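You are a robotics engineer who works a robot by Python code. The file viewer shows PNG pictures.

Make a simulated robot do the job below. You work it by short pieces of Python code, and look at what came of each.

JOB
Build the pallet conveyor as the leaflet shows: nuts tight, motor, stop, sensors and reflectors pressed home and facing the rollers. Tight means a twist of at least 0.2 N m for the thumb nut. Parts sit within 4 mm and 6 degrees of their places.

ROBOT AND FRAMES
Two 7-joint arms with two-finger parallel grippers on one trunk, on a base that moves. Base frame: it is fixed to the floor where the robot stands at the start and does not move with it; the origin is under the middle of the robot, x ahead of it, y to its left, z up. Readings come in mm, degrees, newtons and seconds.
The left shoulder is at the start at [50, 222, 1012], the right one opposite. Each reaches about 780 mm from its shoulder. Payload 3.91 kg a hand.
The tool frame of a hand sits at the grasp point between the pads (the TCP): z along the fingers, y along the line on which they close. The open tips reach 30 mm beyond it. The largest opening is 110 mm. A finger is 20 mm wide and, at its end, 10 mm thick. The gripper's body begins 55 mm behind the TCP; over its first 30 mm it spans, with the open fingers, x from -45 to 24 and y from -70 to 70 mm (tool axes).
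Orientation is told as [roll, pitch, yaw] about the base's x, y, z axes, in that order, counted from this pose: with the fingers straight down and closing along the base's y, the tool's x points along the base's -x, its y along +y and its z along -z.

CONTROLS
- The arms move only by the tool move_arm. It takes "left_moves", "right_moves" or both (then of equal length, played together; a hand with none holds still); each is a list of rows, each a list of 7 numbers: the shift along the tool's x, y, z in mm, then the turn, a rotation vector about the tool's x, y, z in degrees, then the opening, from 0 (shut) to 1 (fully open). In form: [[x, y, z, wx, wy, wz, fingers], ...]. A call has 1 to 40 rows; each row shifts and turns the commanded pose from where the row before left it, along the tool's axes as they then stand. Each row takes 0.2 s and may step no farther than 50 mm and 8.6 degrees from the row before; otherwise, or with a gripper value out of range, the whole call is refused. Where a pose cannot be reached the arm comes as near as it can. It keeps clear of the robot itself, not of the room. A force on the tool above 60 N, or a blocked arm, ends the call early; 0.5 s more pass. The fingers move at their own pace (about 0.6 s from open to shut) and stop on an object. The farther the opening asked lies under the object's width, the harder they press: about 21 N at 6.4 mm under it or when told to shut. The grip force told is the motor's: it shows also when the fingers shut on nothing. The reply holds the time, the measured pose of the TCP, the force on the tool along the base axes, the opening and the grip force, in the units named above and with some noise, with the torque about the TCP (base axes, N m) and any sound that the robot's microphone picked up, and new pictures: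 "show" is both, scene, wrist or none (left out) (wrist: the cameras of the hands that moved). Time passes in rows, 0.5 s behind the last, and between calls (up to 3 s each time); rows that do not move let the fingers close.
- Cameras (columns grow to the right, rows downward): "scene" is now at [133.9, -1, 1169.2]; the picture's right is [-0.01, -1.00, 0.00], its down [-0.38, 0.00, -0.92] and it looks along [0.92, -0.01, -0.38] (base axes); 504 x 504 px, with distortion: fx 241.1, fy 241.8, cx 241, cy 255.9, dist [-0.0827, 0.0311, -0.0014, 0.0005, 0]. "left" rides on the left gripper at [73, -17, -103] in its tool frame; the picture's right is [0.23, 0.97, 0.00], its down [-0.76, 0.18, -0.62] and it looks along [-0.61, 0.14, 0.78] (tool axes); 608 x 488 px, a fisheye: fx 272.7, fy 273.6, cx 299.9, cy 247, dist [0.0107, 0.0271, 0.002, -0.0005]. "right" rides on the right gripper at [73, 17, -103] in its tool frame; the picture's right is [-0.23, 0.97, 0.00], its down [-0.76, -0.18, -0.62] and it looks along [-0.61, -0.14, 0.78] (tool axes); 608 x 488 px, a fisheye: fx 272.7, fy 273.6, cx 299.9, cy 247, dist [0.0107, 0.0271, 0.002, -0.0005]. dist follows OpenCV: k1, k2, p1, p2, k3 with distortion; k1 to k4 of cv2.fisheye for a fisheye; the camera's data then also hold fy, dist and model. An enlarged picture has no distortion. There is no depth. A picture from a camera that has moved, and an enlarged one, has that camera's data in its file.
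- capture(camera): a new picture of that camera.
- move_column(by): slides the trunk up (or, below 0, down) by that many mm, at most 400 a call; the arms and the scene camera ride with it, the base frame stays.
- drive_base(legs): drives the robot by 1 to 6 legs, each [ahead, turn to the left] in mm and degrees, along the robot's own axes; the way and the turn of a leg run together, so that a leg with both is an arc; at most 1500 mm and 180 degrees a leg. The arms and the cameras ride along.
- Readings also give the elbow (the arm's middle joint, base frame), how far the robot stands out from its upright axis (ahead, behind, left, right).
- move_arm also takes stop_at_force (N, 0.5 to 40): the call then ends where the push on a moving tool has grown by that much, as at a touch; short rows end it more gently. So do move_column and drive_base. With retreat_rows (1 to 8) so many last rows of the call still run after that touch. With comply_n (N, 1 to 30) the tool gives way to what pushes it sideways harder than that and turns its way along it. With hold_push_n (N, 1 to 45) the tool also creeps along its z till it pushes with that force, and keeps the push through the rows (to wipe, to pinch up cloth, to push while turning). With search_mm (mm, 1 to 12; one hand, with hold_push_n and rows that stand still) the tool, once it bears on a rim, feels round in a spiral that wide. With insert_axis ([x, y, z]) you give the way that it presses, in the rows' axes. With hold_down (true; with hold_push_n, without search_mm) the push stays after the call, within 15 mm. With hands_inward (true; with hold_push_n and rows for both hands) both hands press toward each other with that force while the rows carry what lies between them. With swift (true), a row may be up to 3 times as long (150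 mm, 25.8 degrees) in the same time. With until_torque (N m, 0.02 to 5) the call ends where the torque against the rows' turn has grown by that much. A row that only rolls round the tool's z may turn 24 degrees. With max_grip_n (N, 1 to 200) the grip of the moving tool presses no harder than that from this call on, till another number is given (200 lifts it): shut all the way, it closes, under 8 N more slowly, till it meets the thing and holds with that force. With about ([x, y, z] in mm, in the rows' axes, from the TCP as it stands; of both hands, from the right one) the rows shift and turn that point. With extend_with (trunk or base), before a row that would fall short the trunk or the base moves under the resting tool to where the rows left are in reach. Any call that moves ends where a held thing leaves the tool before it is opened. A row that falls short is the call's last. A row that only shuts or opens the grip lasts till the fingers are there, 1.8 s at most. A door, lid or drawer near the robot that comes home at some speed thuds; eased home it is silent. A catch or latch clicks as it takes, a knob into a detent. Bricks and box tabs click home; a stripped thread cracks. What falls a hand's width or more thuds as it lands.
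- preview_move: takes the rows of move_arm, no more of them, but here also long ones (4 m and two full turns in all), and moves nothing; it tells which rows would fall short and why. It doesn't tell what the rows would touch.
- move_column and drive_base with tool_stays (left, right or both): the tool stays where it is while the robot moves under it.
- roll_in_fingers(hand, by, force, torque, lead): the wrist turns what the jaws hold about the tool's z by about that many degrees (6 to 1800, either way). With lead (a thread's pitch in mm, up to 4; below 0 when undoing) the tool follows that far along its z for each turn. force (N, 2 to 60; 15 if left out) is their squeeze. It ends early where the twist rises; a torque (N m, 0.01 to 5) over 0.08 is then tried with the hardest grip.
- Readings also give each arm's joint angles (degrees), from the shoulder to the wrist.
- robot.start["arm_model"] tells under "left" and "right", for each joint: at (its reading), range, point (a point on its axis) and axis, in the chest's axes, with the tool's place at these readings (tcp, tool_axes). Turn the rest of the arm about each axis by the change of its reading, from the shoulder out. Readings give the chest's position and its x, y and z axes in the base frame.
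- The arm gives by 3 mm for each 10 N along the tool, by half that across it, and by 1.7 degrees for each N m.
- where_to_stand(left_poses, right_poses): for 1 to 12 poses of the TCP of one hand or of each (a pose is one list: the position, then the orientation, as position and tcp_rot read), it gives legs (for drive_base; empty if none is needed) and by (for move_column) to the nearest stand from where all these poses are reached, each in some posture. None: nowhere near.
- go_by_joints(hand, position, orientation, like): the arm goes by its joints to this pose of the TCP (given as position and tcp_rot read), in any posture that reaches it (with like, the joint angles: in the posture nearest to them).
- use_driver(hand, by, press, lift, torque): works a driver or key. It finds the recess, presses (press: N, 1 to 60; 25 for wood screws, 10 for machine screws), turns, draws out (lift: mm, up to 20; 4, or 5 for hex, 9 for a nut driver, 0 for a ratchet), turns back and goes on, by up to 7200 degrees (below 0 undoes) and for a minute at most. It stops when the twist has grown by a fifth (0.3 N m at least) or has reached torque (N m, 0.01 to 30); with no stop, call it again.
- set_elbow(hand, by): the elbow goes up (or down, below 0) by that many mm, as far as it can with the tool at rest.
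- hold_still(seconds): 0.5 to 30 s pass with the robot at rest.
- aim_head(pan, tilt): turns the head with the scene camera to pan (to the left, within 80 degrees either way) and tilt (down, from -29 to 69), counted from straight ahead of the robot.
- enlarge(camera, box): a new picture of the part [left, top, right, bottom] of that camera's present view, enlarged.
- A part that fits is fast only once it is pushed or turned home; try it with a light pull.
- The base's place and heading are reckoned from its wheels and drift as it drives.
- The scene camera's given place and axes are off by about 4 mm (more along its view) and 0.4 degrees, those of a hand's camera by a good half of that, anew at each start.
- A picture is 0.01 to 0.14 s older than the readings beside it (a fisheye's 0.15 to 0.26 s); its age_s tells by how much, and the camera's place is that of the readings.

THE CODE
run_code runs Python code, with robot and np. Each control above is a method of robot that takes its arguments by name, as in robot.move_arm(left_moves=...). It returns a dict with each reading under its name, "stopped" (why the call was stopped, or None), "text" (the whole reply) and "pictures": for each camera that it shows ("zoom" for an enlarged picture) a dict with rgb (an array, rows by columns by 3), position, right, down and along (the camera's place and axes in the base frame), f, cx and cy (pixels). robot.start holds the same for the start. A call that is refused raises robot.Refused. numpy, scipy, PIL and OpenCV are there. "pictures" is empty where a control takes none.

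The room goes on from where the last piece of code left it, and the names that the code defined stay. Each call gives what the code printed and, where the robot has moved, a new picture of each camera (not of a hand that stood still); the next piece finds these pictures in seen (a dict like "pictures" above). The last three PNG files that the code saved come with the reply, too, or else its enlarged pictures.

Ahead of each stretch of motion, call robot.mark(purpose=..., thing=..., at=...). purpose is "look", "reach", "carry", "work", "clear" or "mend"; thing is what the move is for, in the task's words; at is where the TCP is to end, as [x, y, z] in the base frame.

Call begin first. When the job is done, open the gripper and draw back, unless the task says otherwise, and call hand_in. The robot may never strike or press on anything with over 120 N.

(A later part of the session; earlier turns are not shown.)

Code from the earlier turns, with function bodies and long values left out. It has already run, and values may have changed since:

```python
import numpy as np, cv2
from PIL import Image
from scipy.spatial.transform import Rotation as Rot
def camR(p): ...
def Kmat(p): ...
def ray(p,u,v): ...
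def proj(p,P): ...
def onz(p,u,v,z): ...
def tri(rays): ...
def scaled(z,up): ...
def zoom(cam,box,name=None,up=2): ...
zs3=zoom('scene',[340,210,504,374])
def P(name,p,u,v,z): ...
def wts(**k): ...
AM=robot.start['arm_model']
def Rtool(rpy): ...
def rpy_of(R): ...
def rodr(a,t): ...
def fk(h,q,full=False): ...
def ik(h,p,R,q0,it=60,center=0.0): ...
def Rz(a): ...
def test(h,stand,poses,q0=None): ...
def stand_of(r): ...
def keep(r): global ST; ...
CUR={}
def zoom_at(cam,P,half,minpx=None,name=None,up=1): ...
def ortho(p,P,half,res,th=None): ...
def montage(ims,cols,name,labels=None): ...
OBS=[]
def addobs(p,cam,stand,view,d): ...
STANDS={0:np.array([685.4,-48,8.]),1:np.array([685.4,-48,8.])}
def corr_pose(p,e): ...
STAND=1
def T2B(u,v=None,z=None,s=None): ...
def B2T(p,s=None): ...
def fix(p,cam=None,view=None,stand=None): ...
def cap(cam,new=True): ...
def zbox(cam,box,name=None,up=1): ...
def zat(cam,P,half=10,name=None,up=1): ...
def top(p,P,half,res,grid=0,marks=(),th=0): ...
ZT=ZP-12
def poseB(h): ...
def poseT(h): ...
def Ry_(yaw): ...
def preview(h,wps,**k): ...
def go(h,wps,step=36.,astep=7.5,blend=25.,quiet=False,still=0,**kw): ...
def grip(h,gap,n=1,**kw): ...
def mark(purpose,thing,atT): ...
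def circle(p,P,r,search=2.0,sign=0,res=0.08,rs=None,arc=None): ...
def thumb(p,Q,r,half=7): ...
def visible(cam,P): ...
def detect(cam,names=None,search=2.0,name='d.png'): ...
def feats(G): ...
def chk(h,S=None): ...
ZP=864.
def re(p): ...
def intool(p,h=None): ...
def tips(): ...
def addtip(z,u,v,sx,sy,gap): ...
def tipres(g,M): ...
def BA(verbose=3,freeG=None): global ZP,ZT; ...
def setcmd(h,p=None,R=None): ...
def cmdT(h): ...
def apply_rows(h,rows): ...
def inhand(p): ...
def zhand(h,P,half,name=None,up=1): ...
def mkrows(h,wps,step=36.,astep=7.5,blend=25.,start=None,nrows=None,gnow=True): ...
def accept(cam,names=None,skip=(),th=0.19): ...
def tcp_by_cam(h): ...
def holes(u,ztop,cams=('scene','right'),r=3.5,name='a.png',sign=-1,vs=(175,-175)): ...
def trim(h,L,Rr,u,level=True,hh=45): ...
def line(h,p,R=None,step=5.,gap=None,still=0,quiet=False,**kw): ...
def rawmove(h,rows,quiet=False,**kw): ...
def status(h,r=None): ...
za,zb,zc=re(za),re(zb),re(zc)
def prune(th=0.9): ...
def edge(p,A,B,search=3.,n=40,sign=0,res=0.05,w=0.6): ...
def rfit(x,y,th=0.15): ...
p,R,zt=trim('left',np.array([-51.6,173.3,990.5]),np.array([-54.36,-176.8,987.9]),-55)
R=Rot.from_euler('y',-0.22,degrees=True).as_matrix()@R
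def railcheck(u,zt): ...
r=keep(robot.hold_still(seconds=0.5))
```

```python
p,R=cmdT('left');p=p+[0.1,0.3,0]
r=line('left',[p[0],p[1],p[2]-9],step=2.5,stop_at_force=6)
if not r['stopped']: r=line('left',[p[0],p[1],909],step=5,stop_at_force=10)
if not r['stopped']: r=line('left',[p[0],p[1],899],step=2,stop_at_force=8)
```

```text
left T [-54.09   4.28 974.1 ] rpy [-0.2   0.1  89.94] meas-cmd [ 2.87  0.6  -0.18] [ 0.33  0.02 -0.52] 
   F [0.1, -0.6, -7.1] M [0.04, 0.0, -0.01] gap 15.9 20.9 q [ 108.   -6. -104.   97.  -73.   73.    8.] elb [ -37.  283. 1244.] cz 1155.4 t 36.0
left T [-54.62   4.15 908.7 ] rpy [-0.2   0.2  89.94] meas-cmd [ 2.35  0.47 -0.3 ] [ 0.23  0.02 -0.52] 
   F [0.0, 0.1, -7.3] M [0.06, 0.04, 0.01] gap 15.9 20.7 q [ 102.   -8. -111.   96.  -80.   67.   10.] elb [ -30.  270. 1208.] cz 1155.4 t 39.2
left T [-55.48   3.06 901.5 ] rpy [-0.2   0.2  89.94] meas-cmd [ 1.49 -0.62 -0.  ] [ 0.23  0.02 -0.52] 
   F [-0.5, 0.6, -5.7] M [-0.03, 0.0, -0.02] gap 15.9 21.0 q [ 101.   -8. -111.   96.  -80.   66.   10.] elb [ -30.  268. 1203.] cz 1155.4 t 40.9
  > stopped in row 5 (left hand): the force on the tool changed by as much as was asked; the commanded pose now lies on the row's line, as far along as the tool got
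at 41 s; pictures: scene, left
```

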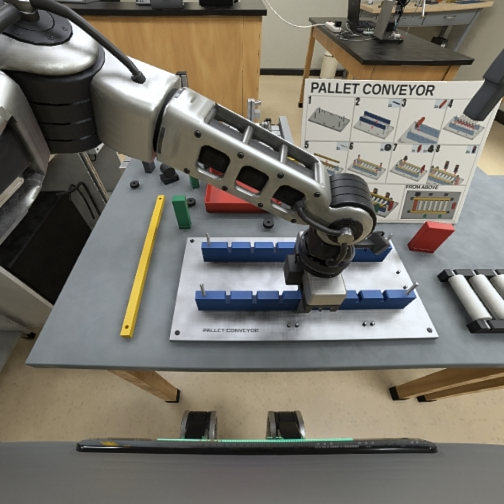

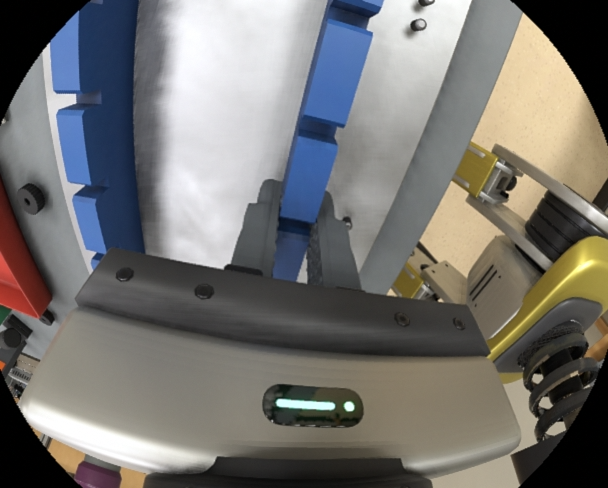

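```python
n=onz(re(za),879,626,ZT+14);f=onz(re(zc),615,592,ZT+14);Y1=((n+f)/2)[:2];Y1yaw=np.degrees(np.arctan2(*(f-n)[1::-1]));print(Y1,Y1yaw,np.linalg.norm(f-n))
mark('clear','second blue side rail',[*Y1,1010])
r=grip('left',32,quiet=True)
p,R=cmdT('left')
r=go('left',[([p[0],p[1],1010],None),([*Y1,1010],Y1yaw)],blend=30,still=3)
for c in('scene','left','right'): cap(c)
detect('right',search=3,name='b.png');accept('right',skip=['tFL']);BA(1);prune()
zk=zbox('right',[55,50,240,235],'a.png',2);zk2=zbox('scene',[420,255,503,338],'c.png',2)
```

```text
[ 78.5  319.12] 2.0805338170161813 349.7160822220882
left T [  81.38  318.95 1011.6 ] rpy [0.1  0.1  1.84] meas-cmd [ 2.89 -0.17  1.6 ] [ 0.1   0.1  -0.24] 
   F [-0.6, -0.8, 0.2] M [0.0, 0.01, -0.03] gap 31.8 0.0 q [ 105.   48. -100.  101.  -80.   89. -125.] elb [-109.  535. 1206.] cz 1152.7 t 45.6
{'H': 76.88, 'hp': 7.59, 'tw': 9.78, 'pb': 1.09, 'tz': 29.62} ZP 861.5 0.76 stand 1 [689.31 -46.57   7.96] [0.42 0.38 0.08]
r20 [-0.03 -0.28 -0.17  0.01 -0.   -0.01] [0.1  0.1  0.18 0.23 0.16 0.29 0.37 0.2  0.15 0.21 0.34 0.09 0.16 0.15 0.22]
at 46 s; pictures: scene, left, b.png, a.png, c.png
```

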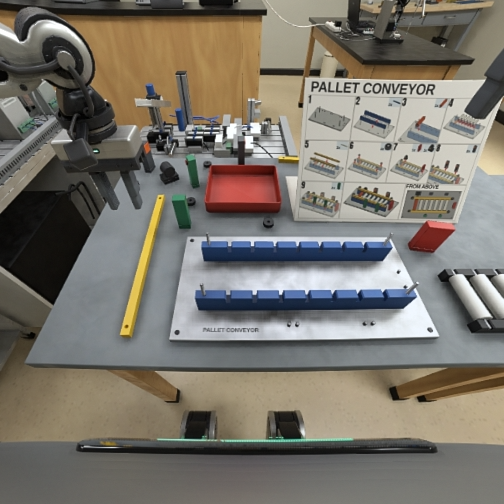

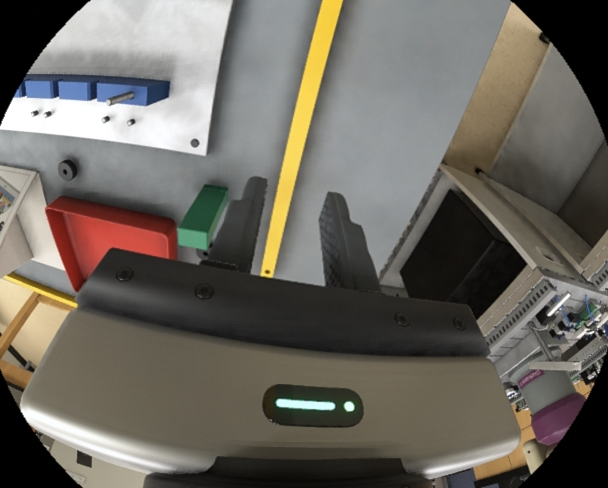

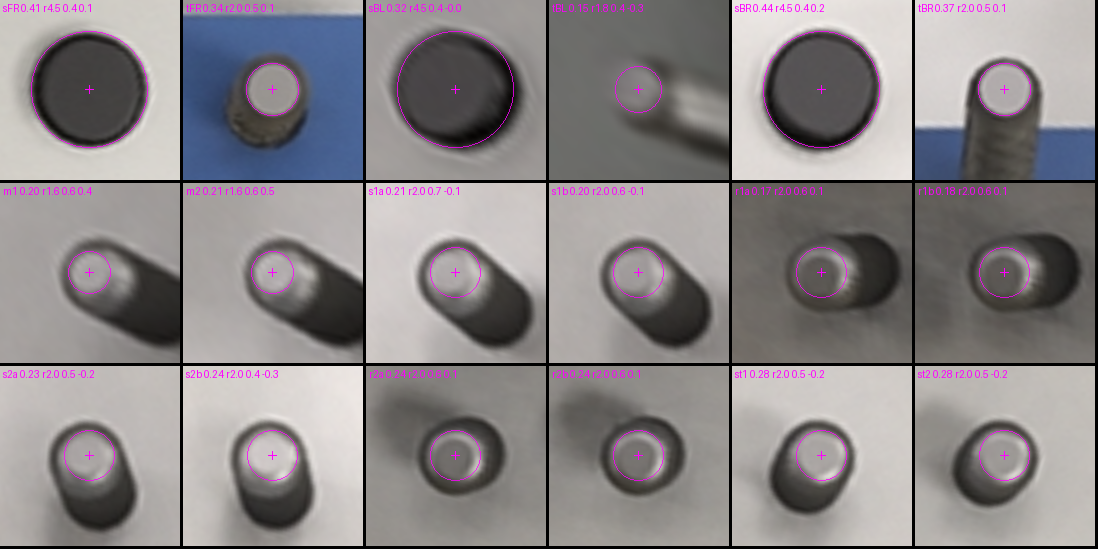

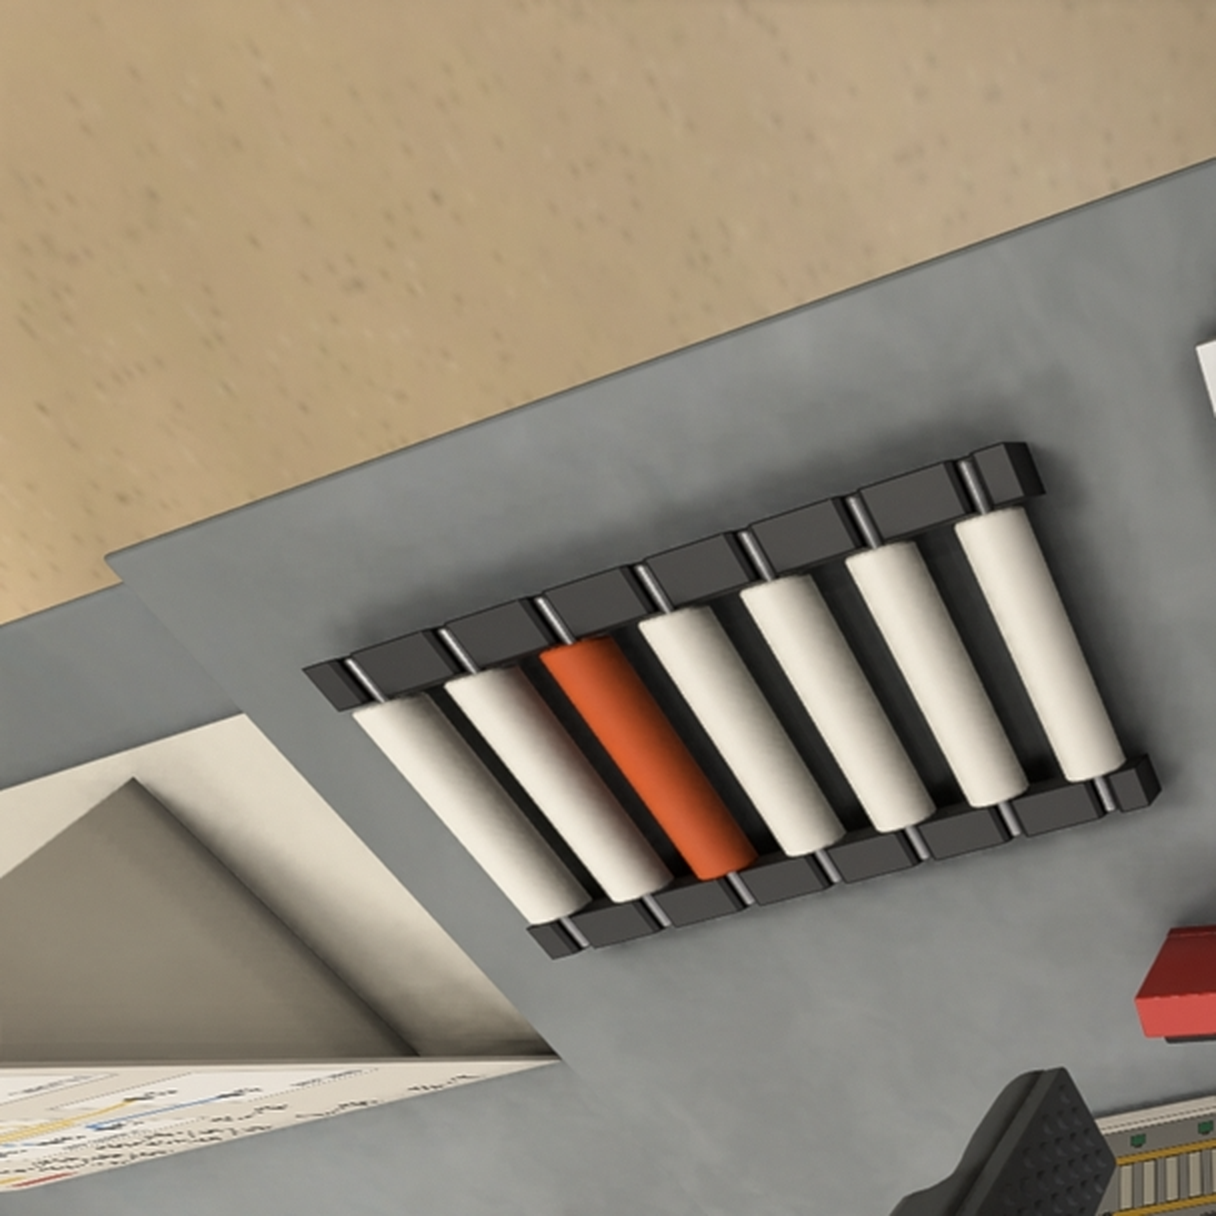

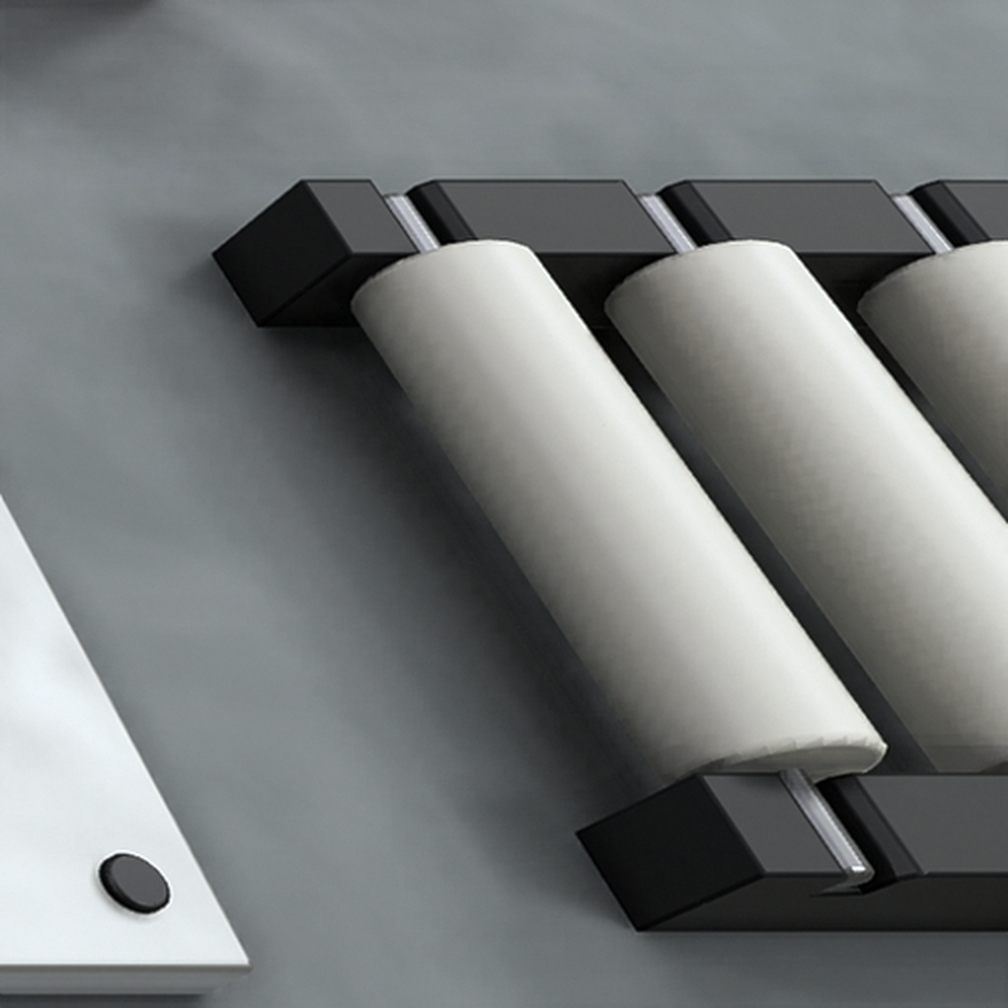

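```python
zk=re(zk)
print('near top corner',tri([ray(zk,1001,444),ray(zk2,763,873)]),'far top',tri([ray(zk,1148,806),ray(zk2,304,181)]),'bottom',tri([ray(zk,1045,492),ray(zk2,576,833)]))
print('axle end',tri([ray(zk,963,463),ray(zk2,856,873)]))
for uv in[(245,713),(560,1057),(105,556),(132,778),(418,1055)]: print(uv,onz(zk,*uv,ZT))
zs3['cam']='scene';zs3['stand']=0;zs3['view']='s0';zs3f=fix(zs3)
zs3f2=zs3f
print('board foot',onz(zs3f,690,352,ZT))
Image.fromarray(top(zk,np.array([-45,-450,ZT+20]),(80,170),.3,grid=10)).save('a.png')
zq=zbox('right',[0,120,140,260],'b.png',1.5)
```

```text
near top corner (array([-107.49, -308.46,  872.18]), [0.2, 0.2]) far top (array([  17.85, -307.96,  872.95]), [0.03, 0.03]) bottom (array([ -92.56, -307.01,  849.82]), [0.16, 0.16])
axle end (array([-106.22, -325.48,  869.24]), [0.03, 0.03])
(245, 713) [-102.03 -677.23  849.5 ]
(560, 1057) [  70.85 -677.87  849.5 ]
(105, 556) [-159.05 -675.58  849.5 ]
(132, 778) [ -92.72 -752.14  849.5 ]
(418, 1055) [  52.19 -751.25  849.5 ]
board foot [  25.12 -664.7   849.5 ]
at 46 s; pictures: a.png, b.png
```

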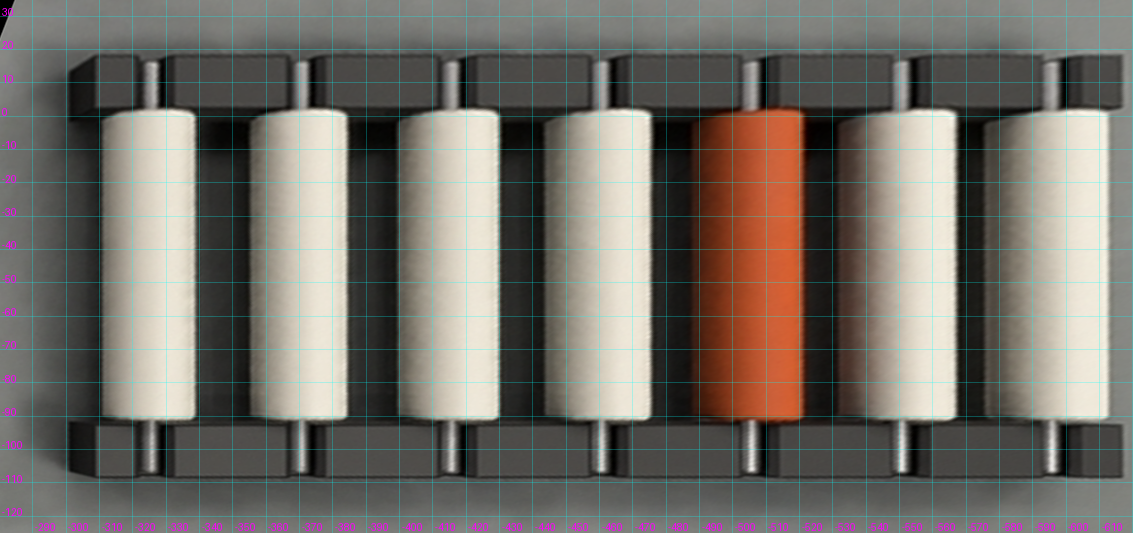

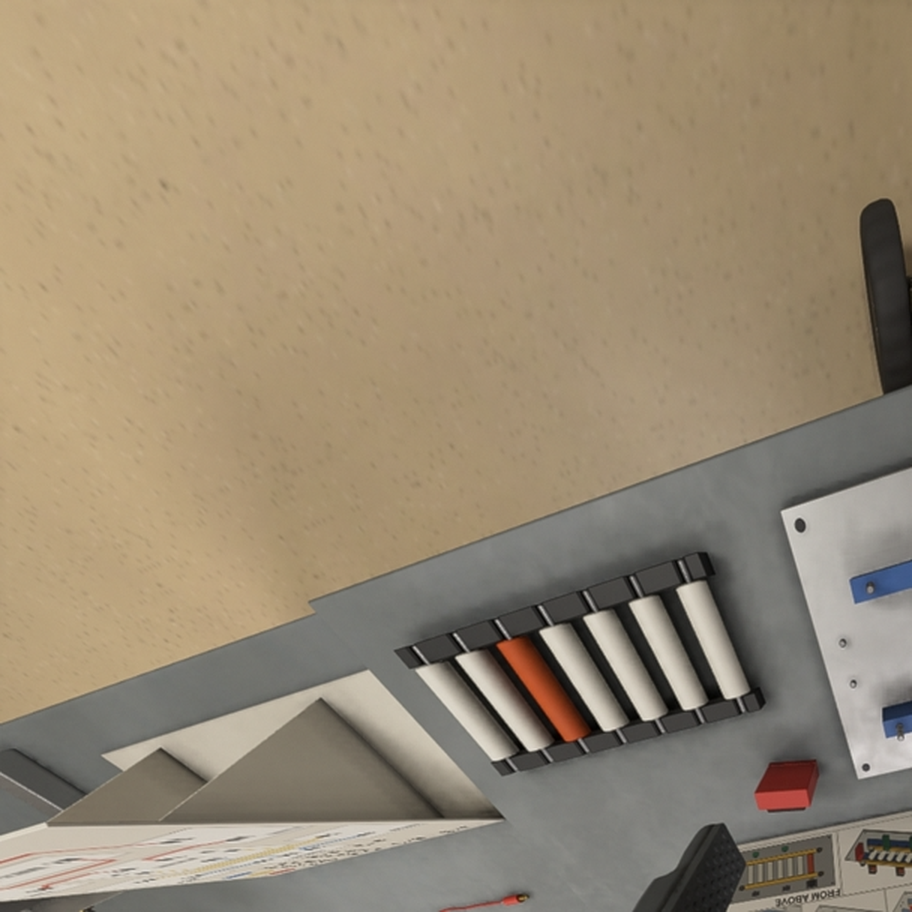

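```python
def stand_now():
    c=B2T(ST['chest position']);A=np.array(ST['chest axes']);return (c[0],c[1],np.degrees(np.arctan2(A[0][1],A[0][0]))-STANDS[STAND][2],c[2])
print(stand_now())
ps=[('or',(-45,-505,960,0)),('or',(-45,-505,891,0)),('mid',(-20,-200,990,0)),('p1',(0,135,960,0)),('p1',(0,135,915,0)),('p7',(0,-135,915,0)),('r1',(-45,-325,891,0)),('r7',(-45,-595,891,0))]
test('right',stand_now(),ps,q0=np.array(ST['right_joint angles']))
print()
for q7 in(133,-47): test('right',stand_now(),ps,q0=np.array([98,59,113,105,90,74,q7]));print()
preview('right',[([-45,-505,960],0),([-45,-505,891],0),([-45,-505,990],0),([0,135,990],0),([0,135,915],0)],step=45)
```

```text
(np.float64(-368.04384599996024), np.float64(109.81518813490872), np.float64(-0.18190476089164598), np.float64(1152.7))
or         [ -66.   84.   67.   92. -100.   90. -172.] 29.1 14.4 elbow [-328. -410. 1141.]
or         [ -66.   86.   53.   90. -101.   77. -172.] 24.8 13.5 elbow [-321. -411. 1139.]
mid        [ -29.  118.   23.  124.  -73.   70. -137.] 0.0 0.0 elbow [-233. -371. 1273.]
p1         [-66. 147.  67. 122. -79.  55. -97.] 75.5 16.9 elbow [ -79. -260. 1251.]
p1         [-66. 147.  59. 124. -83.  48. -96.] 88.7 18.0 elbow [ -79. -261. 1249.]
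p7         [ -51.  134.   31.  121.  -79.   53. -123.] 0.0 0.0 elbow [-143. -321. 1274.]
r1         [  -7.  101.  -15.  114.  -88.   65. -158.] 0.0 0.0 elbow [-294. -405. 1204.]
r7         [ -27.  110.  -17.   71.  -78.   46. -172.] 21.6 30.3 elbow [-258. -394. 1231.]

or         [102.  18. 102.  79.  75.  77.  86.] 0.0 0.0 elbow [ -47. -222. 1207.]
or         [ 91.  18. 105.  77.  86.  76.  85.] 0.0 0.0 elbow [ -42. -225. 1151.]
mid        [142. -23. 144. 123.  55.  48. 117.] 0.0 0.0 elbow [-134.   -8. 1362.]
p1         [ 93. -23. 147.  18.  51. 106. 172.] 144.0 38.8 elbow [ -40.   -7. 1149.]
p1         [ 86. -23. 147.  18.  51. 100. 172.] 136.5 38.6 elbow [ -42.   -7. 1119.]
p7         [127. -23. 147. 117.  70.  50. 112.] 26.7 7.2 elbow [ -87.   -7. 1309.]
r1         [104. -12. 118. 114.  87.  62.  82.] 0.0 0.0 elbow [ -30.  -70. 1215.]
r7         [ 84.  39. 102.  43.  87.  81.  97.] 0.0 0.0 elbow [-102. -315. 1125.]

or         [102.  18. 102.  79.  75.  78.  86.] 0.0 0.0 elbow [ -47. -222. 1207.]
or         [ 91.  18. 105.  77.  86.  76.  85.] 0.0 0.0 elbow [ -42. -225. 1151.]
mid        [142. -23. 144. 123.  55.  48. 117.] 0.0 0.0 elbow [-134.   -8. 1362.]
p1         [ 93. -23. 147.  18.  51. 106. 172.] 144.0 38.8 elbow [ -40.   -7. 1149.]
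p1         [ 86. -23. 147.  18.  51. 100. 172.] 136.5 38.6 elbow [ -42.   -7. 1119.]
p7         [127. -23. 147. 117.  70.  50. 112.] 26.7 7.2 elbow [ -87.   -7. 1309.]
r1         [104. -12. 118. 114.  87.  62.  82.] 0.0 0.0 elbow [ -30.  -70. 1215.]
r7         [ 84.  39. 102.  43.  87.  81.  97.] 0.0 0.0 elbow [-102. -315. 1125.]

31 rows: right hand would fall short: row 8, 9, 10, 11, 24, 25, 26, 27, 28, 29 (row 8: joint 7 at its end (1 is at the shoulder); short by 43.0 mm and 0.0 degrees; another posture of the arm reaches the last pose; with extend_with the robot looks for a place from which the rows are in reach)
at 46 s; pictures: scene
```

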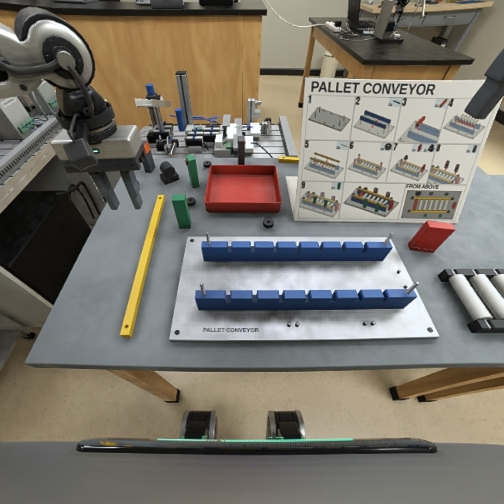

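```python
def toChest(p,R,stand=None):
    su,sv,hd,cz=stand or stand_now(); return Rz(hd).T@(np.array(p,float)-[su,sv,cz]),Rz(-hd)@(Ry_(R) if np.isscalar(R) else R)
def fromChest(p,stand=None):
    su,sv,hd,cz=stand or stand_now(); return np.array(p)@Rz(hd).T+[su,sv,cz]
rng=np.random.default_rng(0)
def postures(h,p,R,stand=None,n=40):
    pc,Rc=toChest(p,R,stand);lo,hi=AM[h]['lim'].T;out=[]
    for i in range(n):
        q,e,a=ik(h,pc,Rc,lo+(hi-lo)*rng.random(7),it=80,center=0.5)
        if e<.5 and a<.2 and not any(np.abs(q-o).max()<25 for o in out): out.append(q)
    return out
for q in postures('right',[-45,-505,960],0):
    print('----',np.round(q));test('right',stand_now(),ps,q0=q)
```

```text
---- [ 96.  17.  96.  79. -98. -83. -95.]
or         [ 96.  17.  96.  79. -98. -83. -95.] 0.0 0.0 elbow [ -41. -218. 1181.]
or         [ 85.  17.  99.  77. -87. -82. -95.] 0.0 0.0 elbow [ -42. -220. 1124.]
mid        [ 142.  -23.  144.  124. -125.  -48.  -63.] 0.0 0.0 elbow [-134.   -8. 1362.]
p1         [  84.  -23.  147.    2. -164. -115.   20.] 177.7 35.6 elbow [ -44.   -7. 1105.]
p1         [  79.  -23.  147.    2. -164. -115.   21.] 160.3 39.2 elbow [ -49.   -7. 1081.]
p7         [  79.    3.   95.    2.  -94. -115.   -5.] 146.6 36.1 elbow [ -28. -148. 1095.]
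r1         [  74.   36.   63.    2.  -54. -110.  -39.] 126.5 32.4 elbow [ -95. -301. 1096.]
r7         [ 75.  59.  57.   2. -44. -87. -61.] 14.2 3.8 elbow [-181. -376. 1126.]
---- [-23.  82.  31.  79. -99.  97. 164.]
or         [-23.  82.  31.  79. -99.  97. 164.] 0.0 0.0 elbow [-315. -409. 1119.]
or         [-22.  82.  18.  77. -96.  84. 164.] 0.0 0.0 elbow [-315. -408. 1113.]
mid        [   2.   24.   21.  135. -145.  115.  172.] 71.0 28.5 elbow [-291. -240.  884.]
p1         [  13.  -19.   -9.  117. -164.  115.  172.] 72.5 44.8 elbow [-236.  -12.  884.]
p1         [  12.  -18.   -9.  112. -164.  115.  172.] 63.4 41.8 elbow [-240.  -19.  881.]
p7         [   4.    7.   10.  129. -164.  115.  172.] 50.2 21.7 elbow [-278. -150.  860.]
r1         [  -4.   40.   26.  114. -134.  115.  172.] 19.8 7.7 elbow [-318. -311.  930.]
r7         [ 54.  80. -60.  43. -91.  82. 142.] 0.0 0.0 elbow [-257. -402. 1120.]
---- [ -45.  147.  -49.   79. -159.  -51.  -68.]
or         [ -45.  147.  -49.   79. -159.  -51.  -68.] 0.0 0.0 elbow [-140. -288. 1315.]
or         [ -58.  145.  -45.   77. -148.  -46.  -75.] 0.0 0.0 elbow [-113. -295. 1267.]
mid        [ -19.  147.  -23.  131. -164.  -12.  -52.] 40.1 24.1 elbow [-224. -282. 1379.]
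p1         [-66. 147.  67. 122. -79.  55. -97.] 75.5 16.9 elbow [ -79. -260. 1251.]
p1         [-66. 147.  59. 124. -83.  48. -96.] 88.7 18.0 elbow [ -79. -261. 1249.]
p7         [ -51.  134.   31.  121.  -79.   53. -123.] 0.0 0.0 elbow [-143. -321. 1274.]
r1         [  -7.  101.  -15.  114.  -88.   65. -158.] 0.0 0.0 elbow [-294. -405. 1204.]
r7         [ -27.  110.  -17.   71.  -78.   46. -172.] 21.6 30.3 elbow [-258. -394. 1231.]
---- [ 12. 101. -26.  79. 103. -79. -16.]
or         [ 12. 101. -26.  79. 103. -79. -16.] 0.0 0.0 elbow [-312. -407. 1201.]
or         [ 13.  93. -32.  77.  98. -73. -16.] 0.0 0.0 elbow [-305. -410. 1164.]
mid        [ 90.  76. -84. 123.  93. -95.  47.] 0.0 0.0 elbow [-229. -397. 1154.]
p1         [ 96.  11. -97. 101.  95. -83.  89.] 0.0 0.0 elbow [ -25. -151. 1183.]
p1         [ 89.  11. -98. 100.  88. -82.  89.] 0.0 0.0 elbow [ -23. -150. 1145.]
p7         [ 81.  63. -90. 121.  83. -86.  58.] 0.0 0.0 elbow [-168. -369. 1129.]
r1         [ 50.  92. -65. 114.  85. -75.  22.] 0.0 0.0 elbow [-310. -411. 1156.]
r7         [ 54.  80. -59.  43.  89. -82. -38.] 0.0 0.0 elbow [-256. -402. 1120.]
---- [ 37.  95. -43.  79.  95. -85. -15.]
or         [ 22.  98. -31.  79.  99. -82. -16.] 0.0 0.0 elbow [-315. -409. 1186.]
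or         [ 19.  93. -37.  77.  97. -73. -16.] 0.0 0.0 elbow [-306. -410. 1161.]
mid        [ 90.  76. -84. 123.  93. -95.  47.] 0.0 0.0 elbow [-229. -397. 1155.]
p1         [ 96.  11. -97. 101.  95. -83.  89.] 0.0 0.0 elbow [ -25. -151. 1183.]
p1         [ 89.  11. -98. 100.  88. -82.  89.] 0.0 0.0 elbow [ -23. -150. 1145.]
p7         [ 81.  63. -90. 121.  83. -86.  58.] 0.0 0.0 elbow [-168. -369. 1129.]
r1         [ 50.  92. -65. 114.  85. -75.  22.] 0.0 0.0 elbow [-310. -411. 1156.]
r7         [ 54.  80. -59.  43.  89. -82. -38.] 0.0 0.0 elbow [-256. -402. 1120.]
---- [103.  18. 102.  79.  75.  77.  87.]
or         [102.  18. 102.  79.  75.  78.  86.] 0.0 0.0 elbow [ -47. -222. 1207.]
or         [ 91.  18. 105.  77.  86.  76.  85.] 0.0 0.0 elbow [ -42. -225. 1151.]
mid        [142. -23. 144. 123.  55.  48. 117.] 0.0 0.0 elbow [-134.   -8. 1362.]
p1         [ 93. -23. 147.  18.  51. 106. 172.] 144.0 38.8 elbow [ -40.   -7. 1149.]
p1         [ 86. -23. 147.  18.  51. 100. 172.] 136.5 38.6 elbow [ -42.   -7. 1119.]
p7         [127. -23. 147. 117.  70.  50. 112.] 26.7 7.2 elbow [ -87.   -7. 1309.]
r1         [104. -12. 118. 114.  87.  62.  82.] 0.0 0.0 elbow [ -30.  -70. 1215.]
r7         [ 84.  39. 102.  43.  87.  81.  97.] 0.0 0.0 elbow [-102. -315. 1125.]
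---- [-23.  82.  31.  79.  81. -97. -16.]
or         [-23.  82.  31.  79.  81. -97. -16.] 0.0 0.0 elbow [-315. -409. 1119.]
or         [-21.  82.  17.  77.  83. -85. -16.] 0.0 0.0 elbow [-315. -408. 1111.]
mid        [-28. 119.  23. 123. 107. -69.  43.] 0.0 0.0 elbow [-233. -370. 1276.]
p1         [-66. 147.  67. 122. 101. -55.  83.] 75.5 16.9 elbow [ -79. -260. 1251.]
p1         [-66. 147.  59. 123.  97. -48.  84.] 88.8 18.0 elbow [ -79. -261. 1249.]
p7         [-51. 133.  31. 121. 100. -54.  57.] 0.0 0.0 elbow [-143. -322. 1272.]
r1         [ -0.  98. -20. 114.  89. -69.  22.] 0.0 0.0 elbow [-301. -408. 1185.]
r7         [ 45.  78. -45.  43.  84. -85. -38.] 0.0 0.0 elbow [-257. -401. 1110.]
---- [ 56.  94. -59.  79. -87.  87. 165.]
or         [ 19.  98. -30.  79. -80.  81. 164.] 0.0 0.0 elbow [-314. -408. 1190.]
or         [-24. 111. -19.  77. -55.  55. 157.] 0.0 0.0 elbow [-261. -393. 1236.]
mid        [-19. 147. -12. 120. -25.  39. 172.] 18.2 12.4 elbow [-222. -278. 1381.]
p1         [-54. 147.  32. 128.   0.   3. 172.] 77.5 44.6 elbow [-104. -266. 1291.]
p1         [-63. 147.  33. 125.  -3.  -0. 172.] 78.4 44.0 elbow [ -85. -266. 1255.]
p7         [-38. 147.  -1. 119. -20.  24. 172.] 25.1 17.8 elbow [-150. -276. 1337.]
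r1         [-36. 147. -25. 114. -25.  22. 164.] 0.0 0.0 elbow [-162. -282. 1341.]
r7         [-60. 115.  -6.  43. -25.  62. 129.] 0.0 0.0 elbow [-203. -384. 1198.]
---- [125.  26. 123.  79.  41.  57. 100.]
or         [102.  18. 102.  79.  75.  77.  86.] 0.0 0.0 elbow [ -47. -222. 1208.]
or         [ 91.  18. 105.  77.  86.  76.  85.] 0.0 0.0 elbow [ -42. -225. 1151.]
mid        [142. -23. 144. 123.  55.  48. 117.] 0.0 0.0 elbow [-134.   -8. 1362.]
p1         [ 93. -23. 147.  18.  51. 106. 172.] 144.0 38.8 elbow [ -40.   -7. 1149.]
p1         [ 86. -23. 147.  18.  51. 100. 172.] 136.5 38.6 elbow [ -42.   -7. 1119.]
p7         [127. -23. 147. 117.  70.  50. 112.] 26.7 7.2 elbow [ -87.   -7. 1309.]
r1         [104. -12. 118. 114.  87.  62.  82.] 0.0 0.0 elbow [ -30.  -70. 1215.]
r7         [ 84.  39. 102.  43.  87.  81.  97.] 0.0 0.0 elbow [-102. -315. 1125.]
---- [-27. 132. -34.  79. -22.  52. 139.]
or         [-27. 132. -34.  79. -22.  52. 139.] 0.0 0.0 elbow [-218. -342. 1314.]
or         [-39. 127. -29.  77. -20.  44. 137.] 0.0 0.0 elbow [-197. -355. 1276.]
mid        [-19. 147. -12. 120. -25.  39. 172.] 18.2 12.4 elbow [-222. -278. 1381.]
p1         [-54. 147.  32. 128.   0.   3. 172.] 77.5 44.6 elbow [-104. -266. 1291.]
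p1         [-63. 147.  33. 125.  -3.  -0. 172.] 78.4 44.0 elbow [ -85. -266. 1255.]
p7         [-38. 147.  -1. 119. -20.  24. 172.] 25.1 17.8 elbow [-150. -276. 1337.]
r1         [-36. 147. -25. 114. -25.  22. 164.] 0.0 0.0 elbow [-162. -282. 1341.]
r7         [-60. 115.  -6.  43. -25.  62. 129.] 0.0 0.0 elbow [-203. -384. 1198.]
---- [155.  50. 147.  79. 154. -53. -39.]
or         [155.  50. 147.  79. 154. -53. -39.] 0.0 0.0 elbow [-227. -349. 1310.]
or         [143.  51. 147.  80. 164. -40. -45.] 7.5 1.5 elbow [-197. -350. 1286.]
mid        [170.  26. 147. 136. 164. -16. -24.] 84.9 13.0 elbow [-257. -255. 1407.]
p1         [170.  87. 147. 144. 164.   4. -50.] 206.3 62.3 elbow [-302. -410. 1156.]
p1         [ 170.  147.  127.  144.  164.   73. -118.] 151.5 46.2 elbow [-352. -261.  896.]
p7         [ 170.  147.  147.  144.  164.  103. -142.] 95.1 38.3 elbow [-347. -265.  898.]
r1         [ 170.  129.  147.  144.  164.  115. -139.] 116.4 49.3 elbow [-337. -336.  956.]
r7         [141.  59. 147.  64. 164. -45. -53.] 27.4 6.0 elbow [-215. -372. 1256.]
at 46 s; pictures: none, as the robot has not moved
```

```python
RU,RZ=-45.0,869.3;RV=[-325.3-45*k for k in range(7)]
pc,Rc=toChest([RU,RV[4],965],180)
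for seed in([75,80,-78,79,-88,85,-16],[85,75,-85,79,-88,85,-16]):
    q,e,a=ik('right',pc,Rc,seed);print(np.round(q),e,a,fromChest(fk('right',q,True)[2][3]))
q0=np.array(ST['right_joint angles'])
for t in np.linspace(0,1,6):
    p_,R_,pts,_=fk('right',q0+(q-q0)*t,True);print(np.round(fromChest(p_)),np.round(rpy_of(R_)),np.round(fromChest(pts[3])))
def gojoints(h,p,R,like):
    R=Ry_(R) if np.isscalar(R) else R
    r=keep(robot.go_by_joints(hand=h,position=[float(x) for x in T2B(p)],orientation=[float(x) for x in rpy_of(Rz(STANDS[STAND][2])@R)],like=[float(x) for x in like]))
    setcmd(h,p,R);status(h,r);return r
mark('reach','orange drive roller',[RU,RV[4],RZ+22])
r=gojoints('right',[RU,RV[4],965],180,q)
```

```text
[ 76.  94. -77.  79. -89.  90. -15.] 0.0025175738593458054 0.00019445635782714882 [-317.85 -410.81 1156.88]
[ 85.  93. -85.  79. -90.  90. -15.] 0.00011735803311116047 3.278621094975141e-05 [-317.86 -410.84 1154.17]
[  -3. -179. 1200.] [ 0. -0.  0.] [-250. -325. 1351.]
[ -14. -309. 1206.] [  5.  -6. -47.] [-315. -355. 1326.]
[ -46. -414. 1168.] [ 10.  -0. -89.] [-357. -380. 1279.]
[ -68. -476. 1096.] [   6.    7. -125.] [-369. -398. 1225.]
[ -66. -499. 1019.] [  -1.    6. -155.] [-353. -408. 1179.]
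[ -45. -505.  965.] [   0.    0. -180.] [-318. -411. 1154.]
right T [ -44.79 -504.19  965.6 ] rpy [  0.     0.3  179.74] meas-cmd [0.21 1.11 0.6 ] [-0.   -0.3  -0.26] 
   F [-0.4, -0.6, -0.1] M [0.02, -0.02, 0.02] gap 109.9 0.0 q [ 64.  94. -65.  79. -88.  89. -15.] elb [-320. -410. 1160.] cz 1148.7 t 49.6
at 50 s; pictures: scene, right
```

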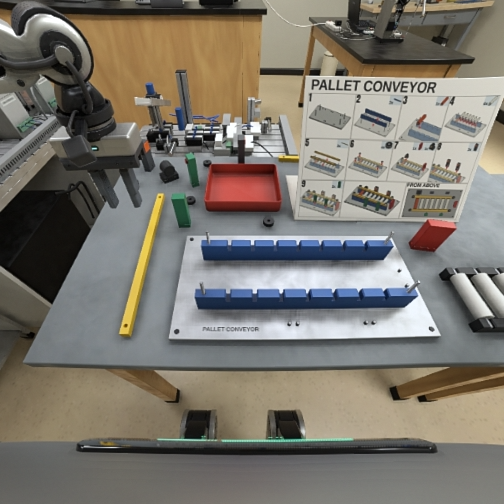

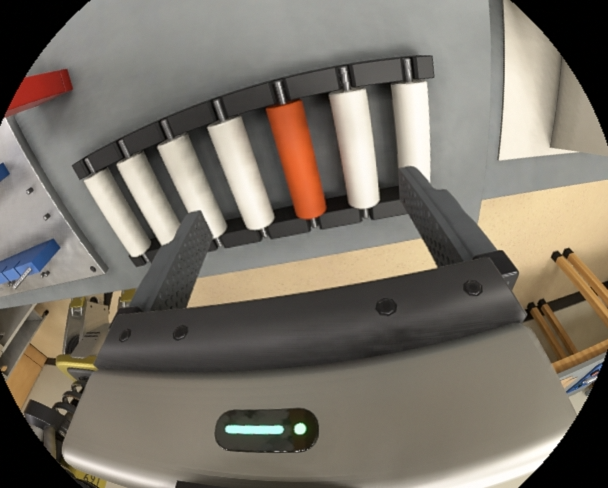

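```python
r=go('right',[([RU,RV[4],945],180,33)],still=3,step=15)
cap('right');dz=RZ-945
z=zhand('right',[0,0,dz],85);Image.fromarray(top(z,np.array([0,0,dz]),(75,70),.16,grid=5)).save('a.png')
preview('right',[([RU,RV[4],891],180),([RU,RV[4],990],180),([0,135,990],180),([0,135,915],180)],step=45)
preview('right',[([RU,RV[4],990],180),([0,135,990],180),([RU,RV[0],990],180),([RU,RV[0],891],180)],step=45)
```

```text
right T [ -45.69 -505.58  944.3 ] rpy [ -0.1   -0.2  179.94] meas-cmd [-0.69 -0.28 -0.7 ] [ 0.1   0.2  -0.06] 
   F [0.2, 0.0, -0.3] M [-0.02, 0.0, -0.02] gap 33.5 0.1 q [ 62.  94. -67.  79. -87.  86. -15.] elb [-316. -412. 1158.] cz 1148.7 t 50.9
22 rows: every row is in reach
30 rows: every row is in reach
at 51 s; pictures: scene, right, a.png
```

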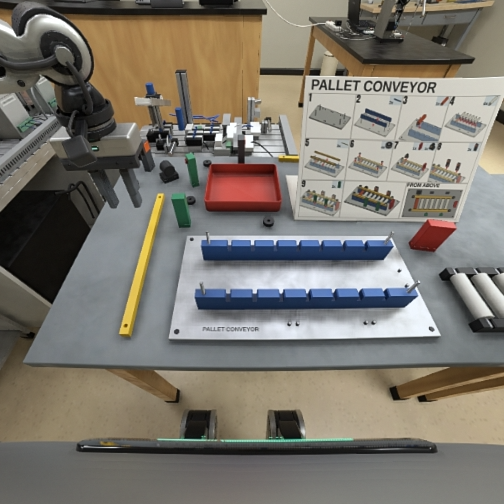

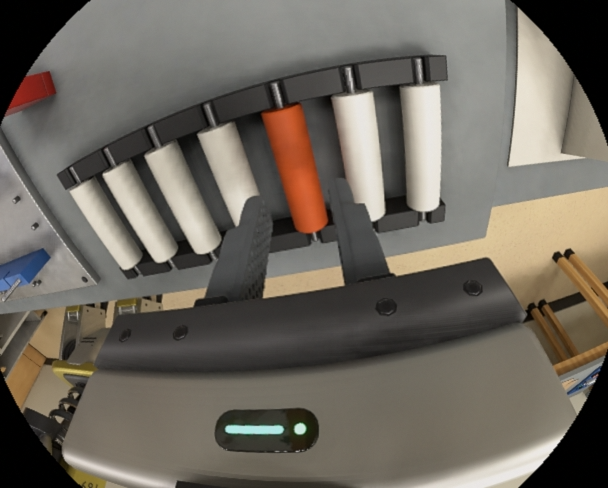

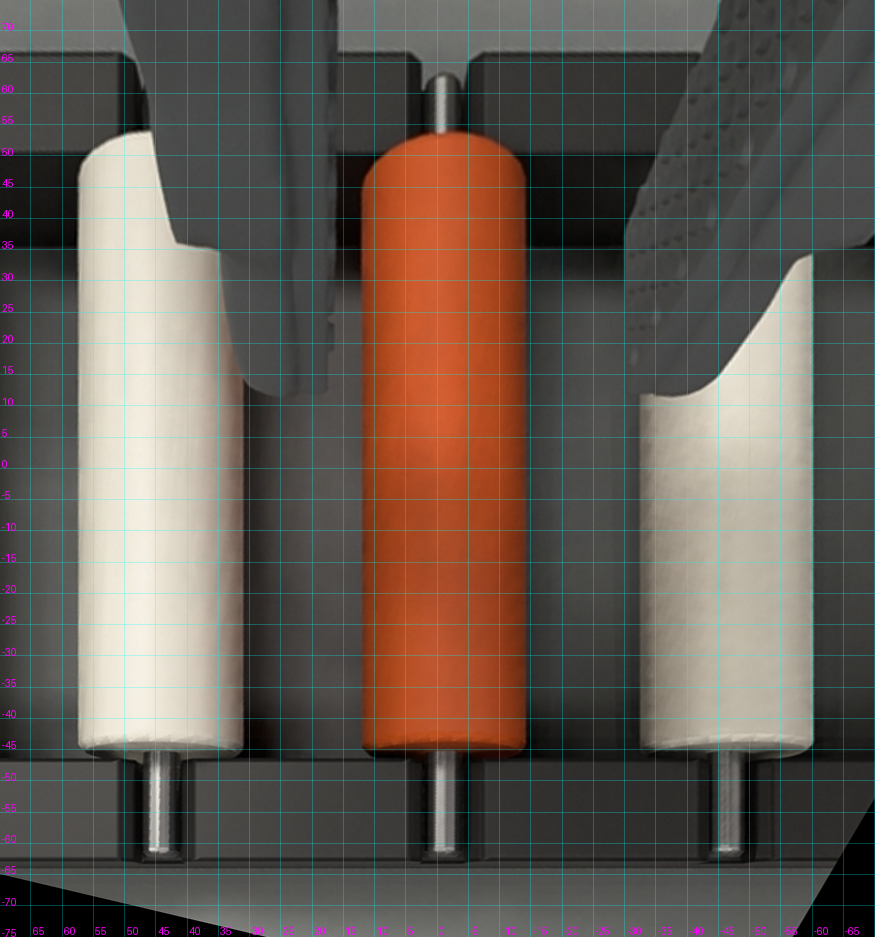

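```python
r=go('right',[([RU,RV[4]+1,891.5],180)],step=22,quiet=True)
r=grip('right',0)
mark('carry','orange drive roller',[0,135,917])
r=go('right',[([RU,RV[4]+1,990],180),([0,135,990],180),([0,135,946],180)],step=42,blend=40,still=3)
cap('right');cap('scene');cap('left')
zr_=ZP+45-946
z=zhand('right',[-30,0,-30],65)
montage([top(z,np.array([-20,0,-22.]),(50,35),.12,grid=5),top(z,np.array([-20,0,zr_]),(50,35),.12,grid=5)],2,'a.png')
z=zat('scene',[0,135,920],75,name='b.png',up=2)
```

```text
right T [ -44.81 -504.29  891.3 ] rpy [ -0.1   -0.2  179.94] meas-cmd [ 0.19  0.01 -0.2 ] [ 0.1   0.2  -0.06] 
   F [0.7, -0.7, 0.3] M [0.01, -0.01, -0.02] gap 24.8 21.3 q [ 57.  92. -72.  77. -86.  76. -15.] elb [-310. -413. 1151.] cz 1148.7 t 52.9
right T [ -0.19 134.39 945.5 ] rpy [ -0.1   -0.2  179.94] meas-cmd [-0.19 -0.61 -0.5 ] [ 0.1   0.2  -0.06] 
   F [-0.1, 0.3, -0.3] M [-0.02, -0.01, 0.01] gap 24.8 20.9 q [ 82.  11. -85. 101. -97.  95.  89.] elb [ -26. -152. 1117.] cz 1152.2 t 58.0
at 58 s; pictures: scene, right, a.png, b.png
```

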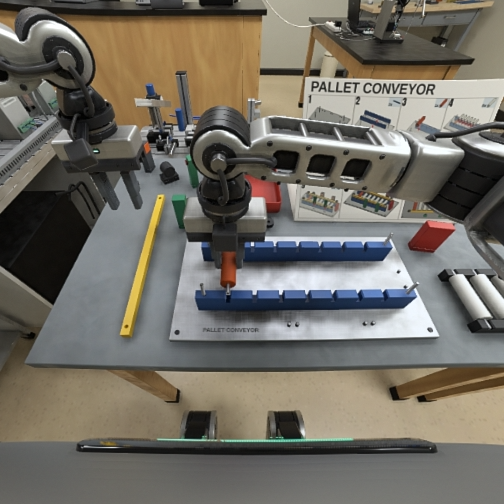

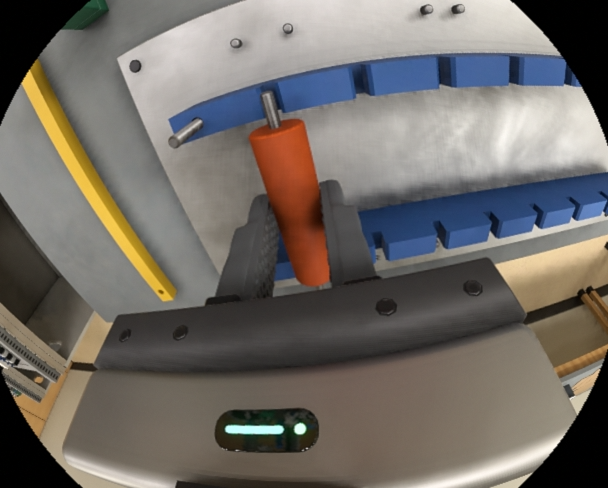

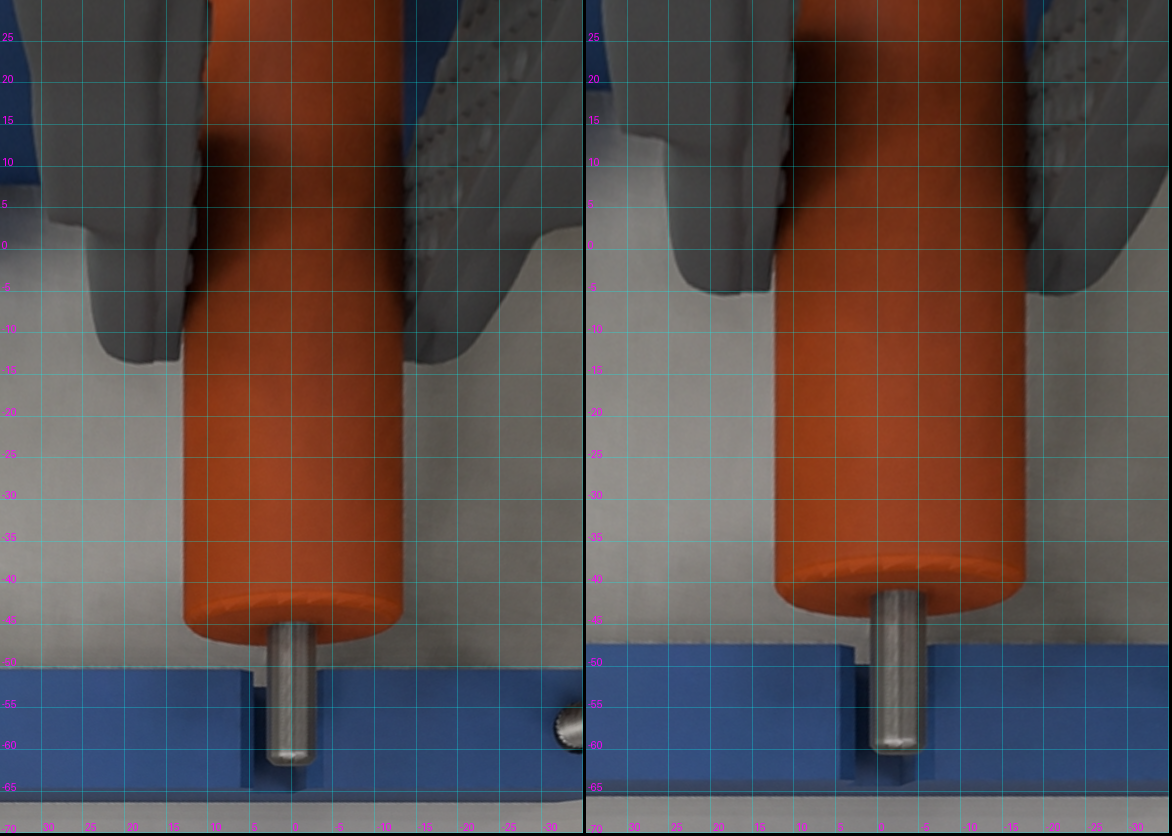

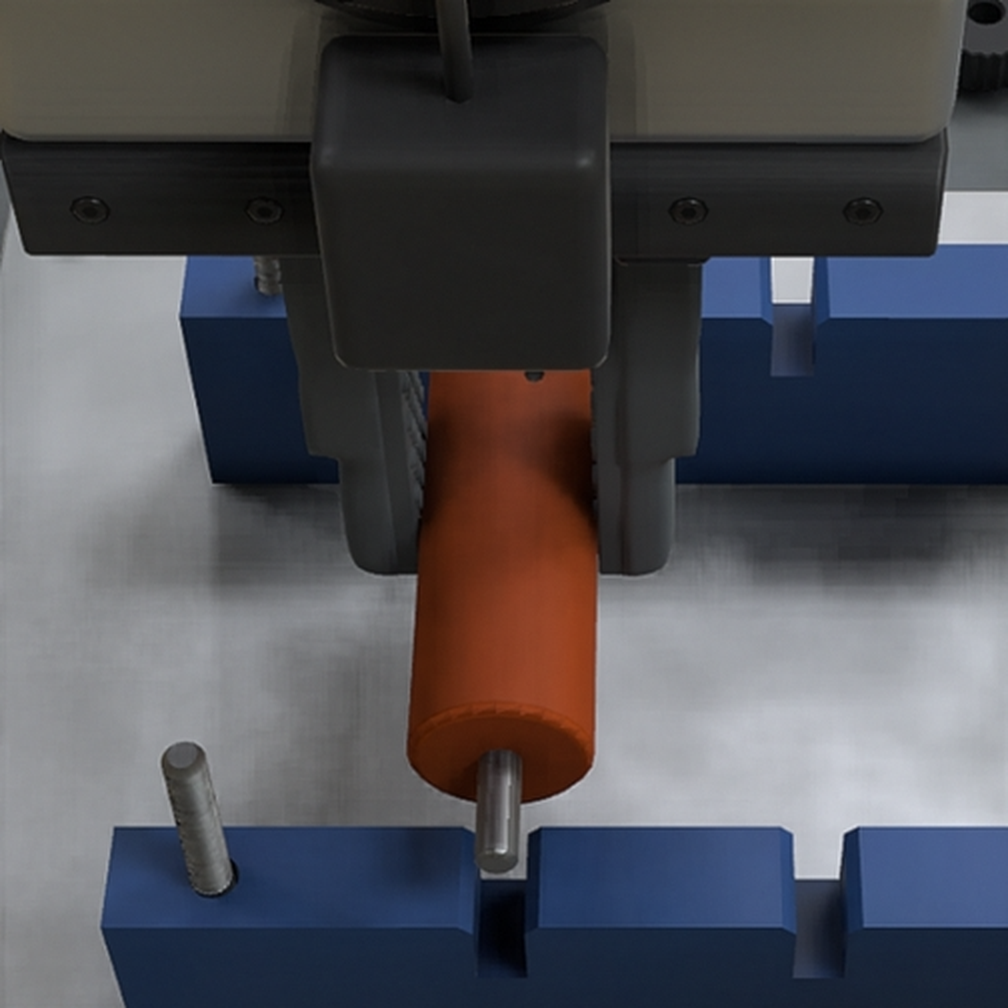

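```python
r=line('right',[0.4,136,936],step=10,quiet=True)
r=line('right',[0.4,136,910],step=3,stop_at_force=4,still=0)
r=keep(robot.hold_still(seconds=0.5))
cap('right');cap('scene')
z=zat('scene',[0,135,910],75,name='b.png',up=2)
```

```text
right T [  1.39 135.58 917.6 ] rpy [ -0.1   -0.2  179.94] meas-cmd [ 0.99 -0.42 -0.  ] [ 0.1   0.2  -0.06] 
   F [0.1, 0.5, 0.6] M [0.0, -0.04, 0.0] gap 24.8 20.8 q [  79.   11.  -87.  100. -100.   92.   88.] elb [ -30. -152. 1100.] cz 1152.1 t 61.0
  > stopped in row 9 (right hand): the force on the tool changed by as much as was asked; the commanded pose now lies on the row's line, as far along as the tool got
at 61 s; pictures: scene, right, b.png
```

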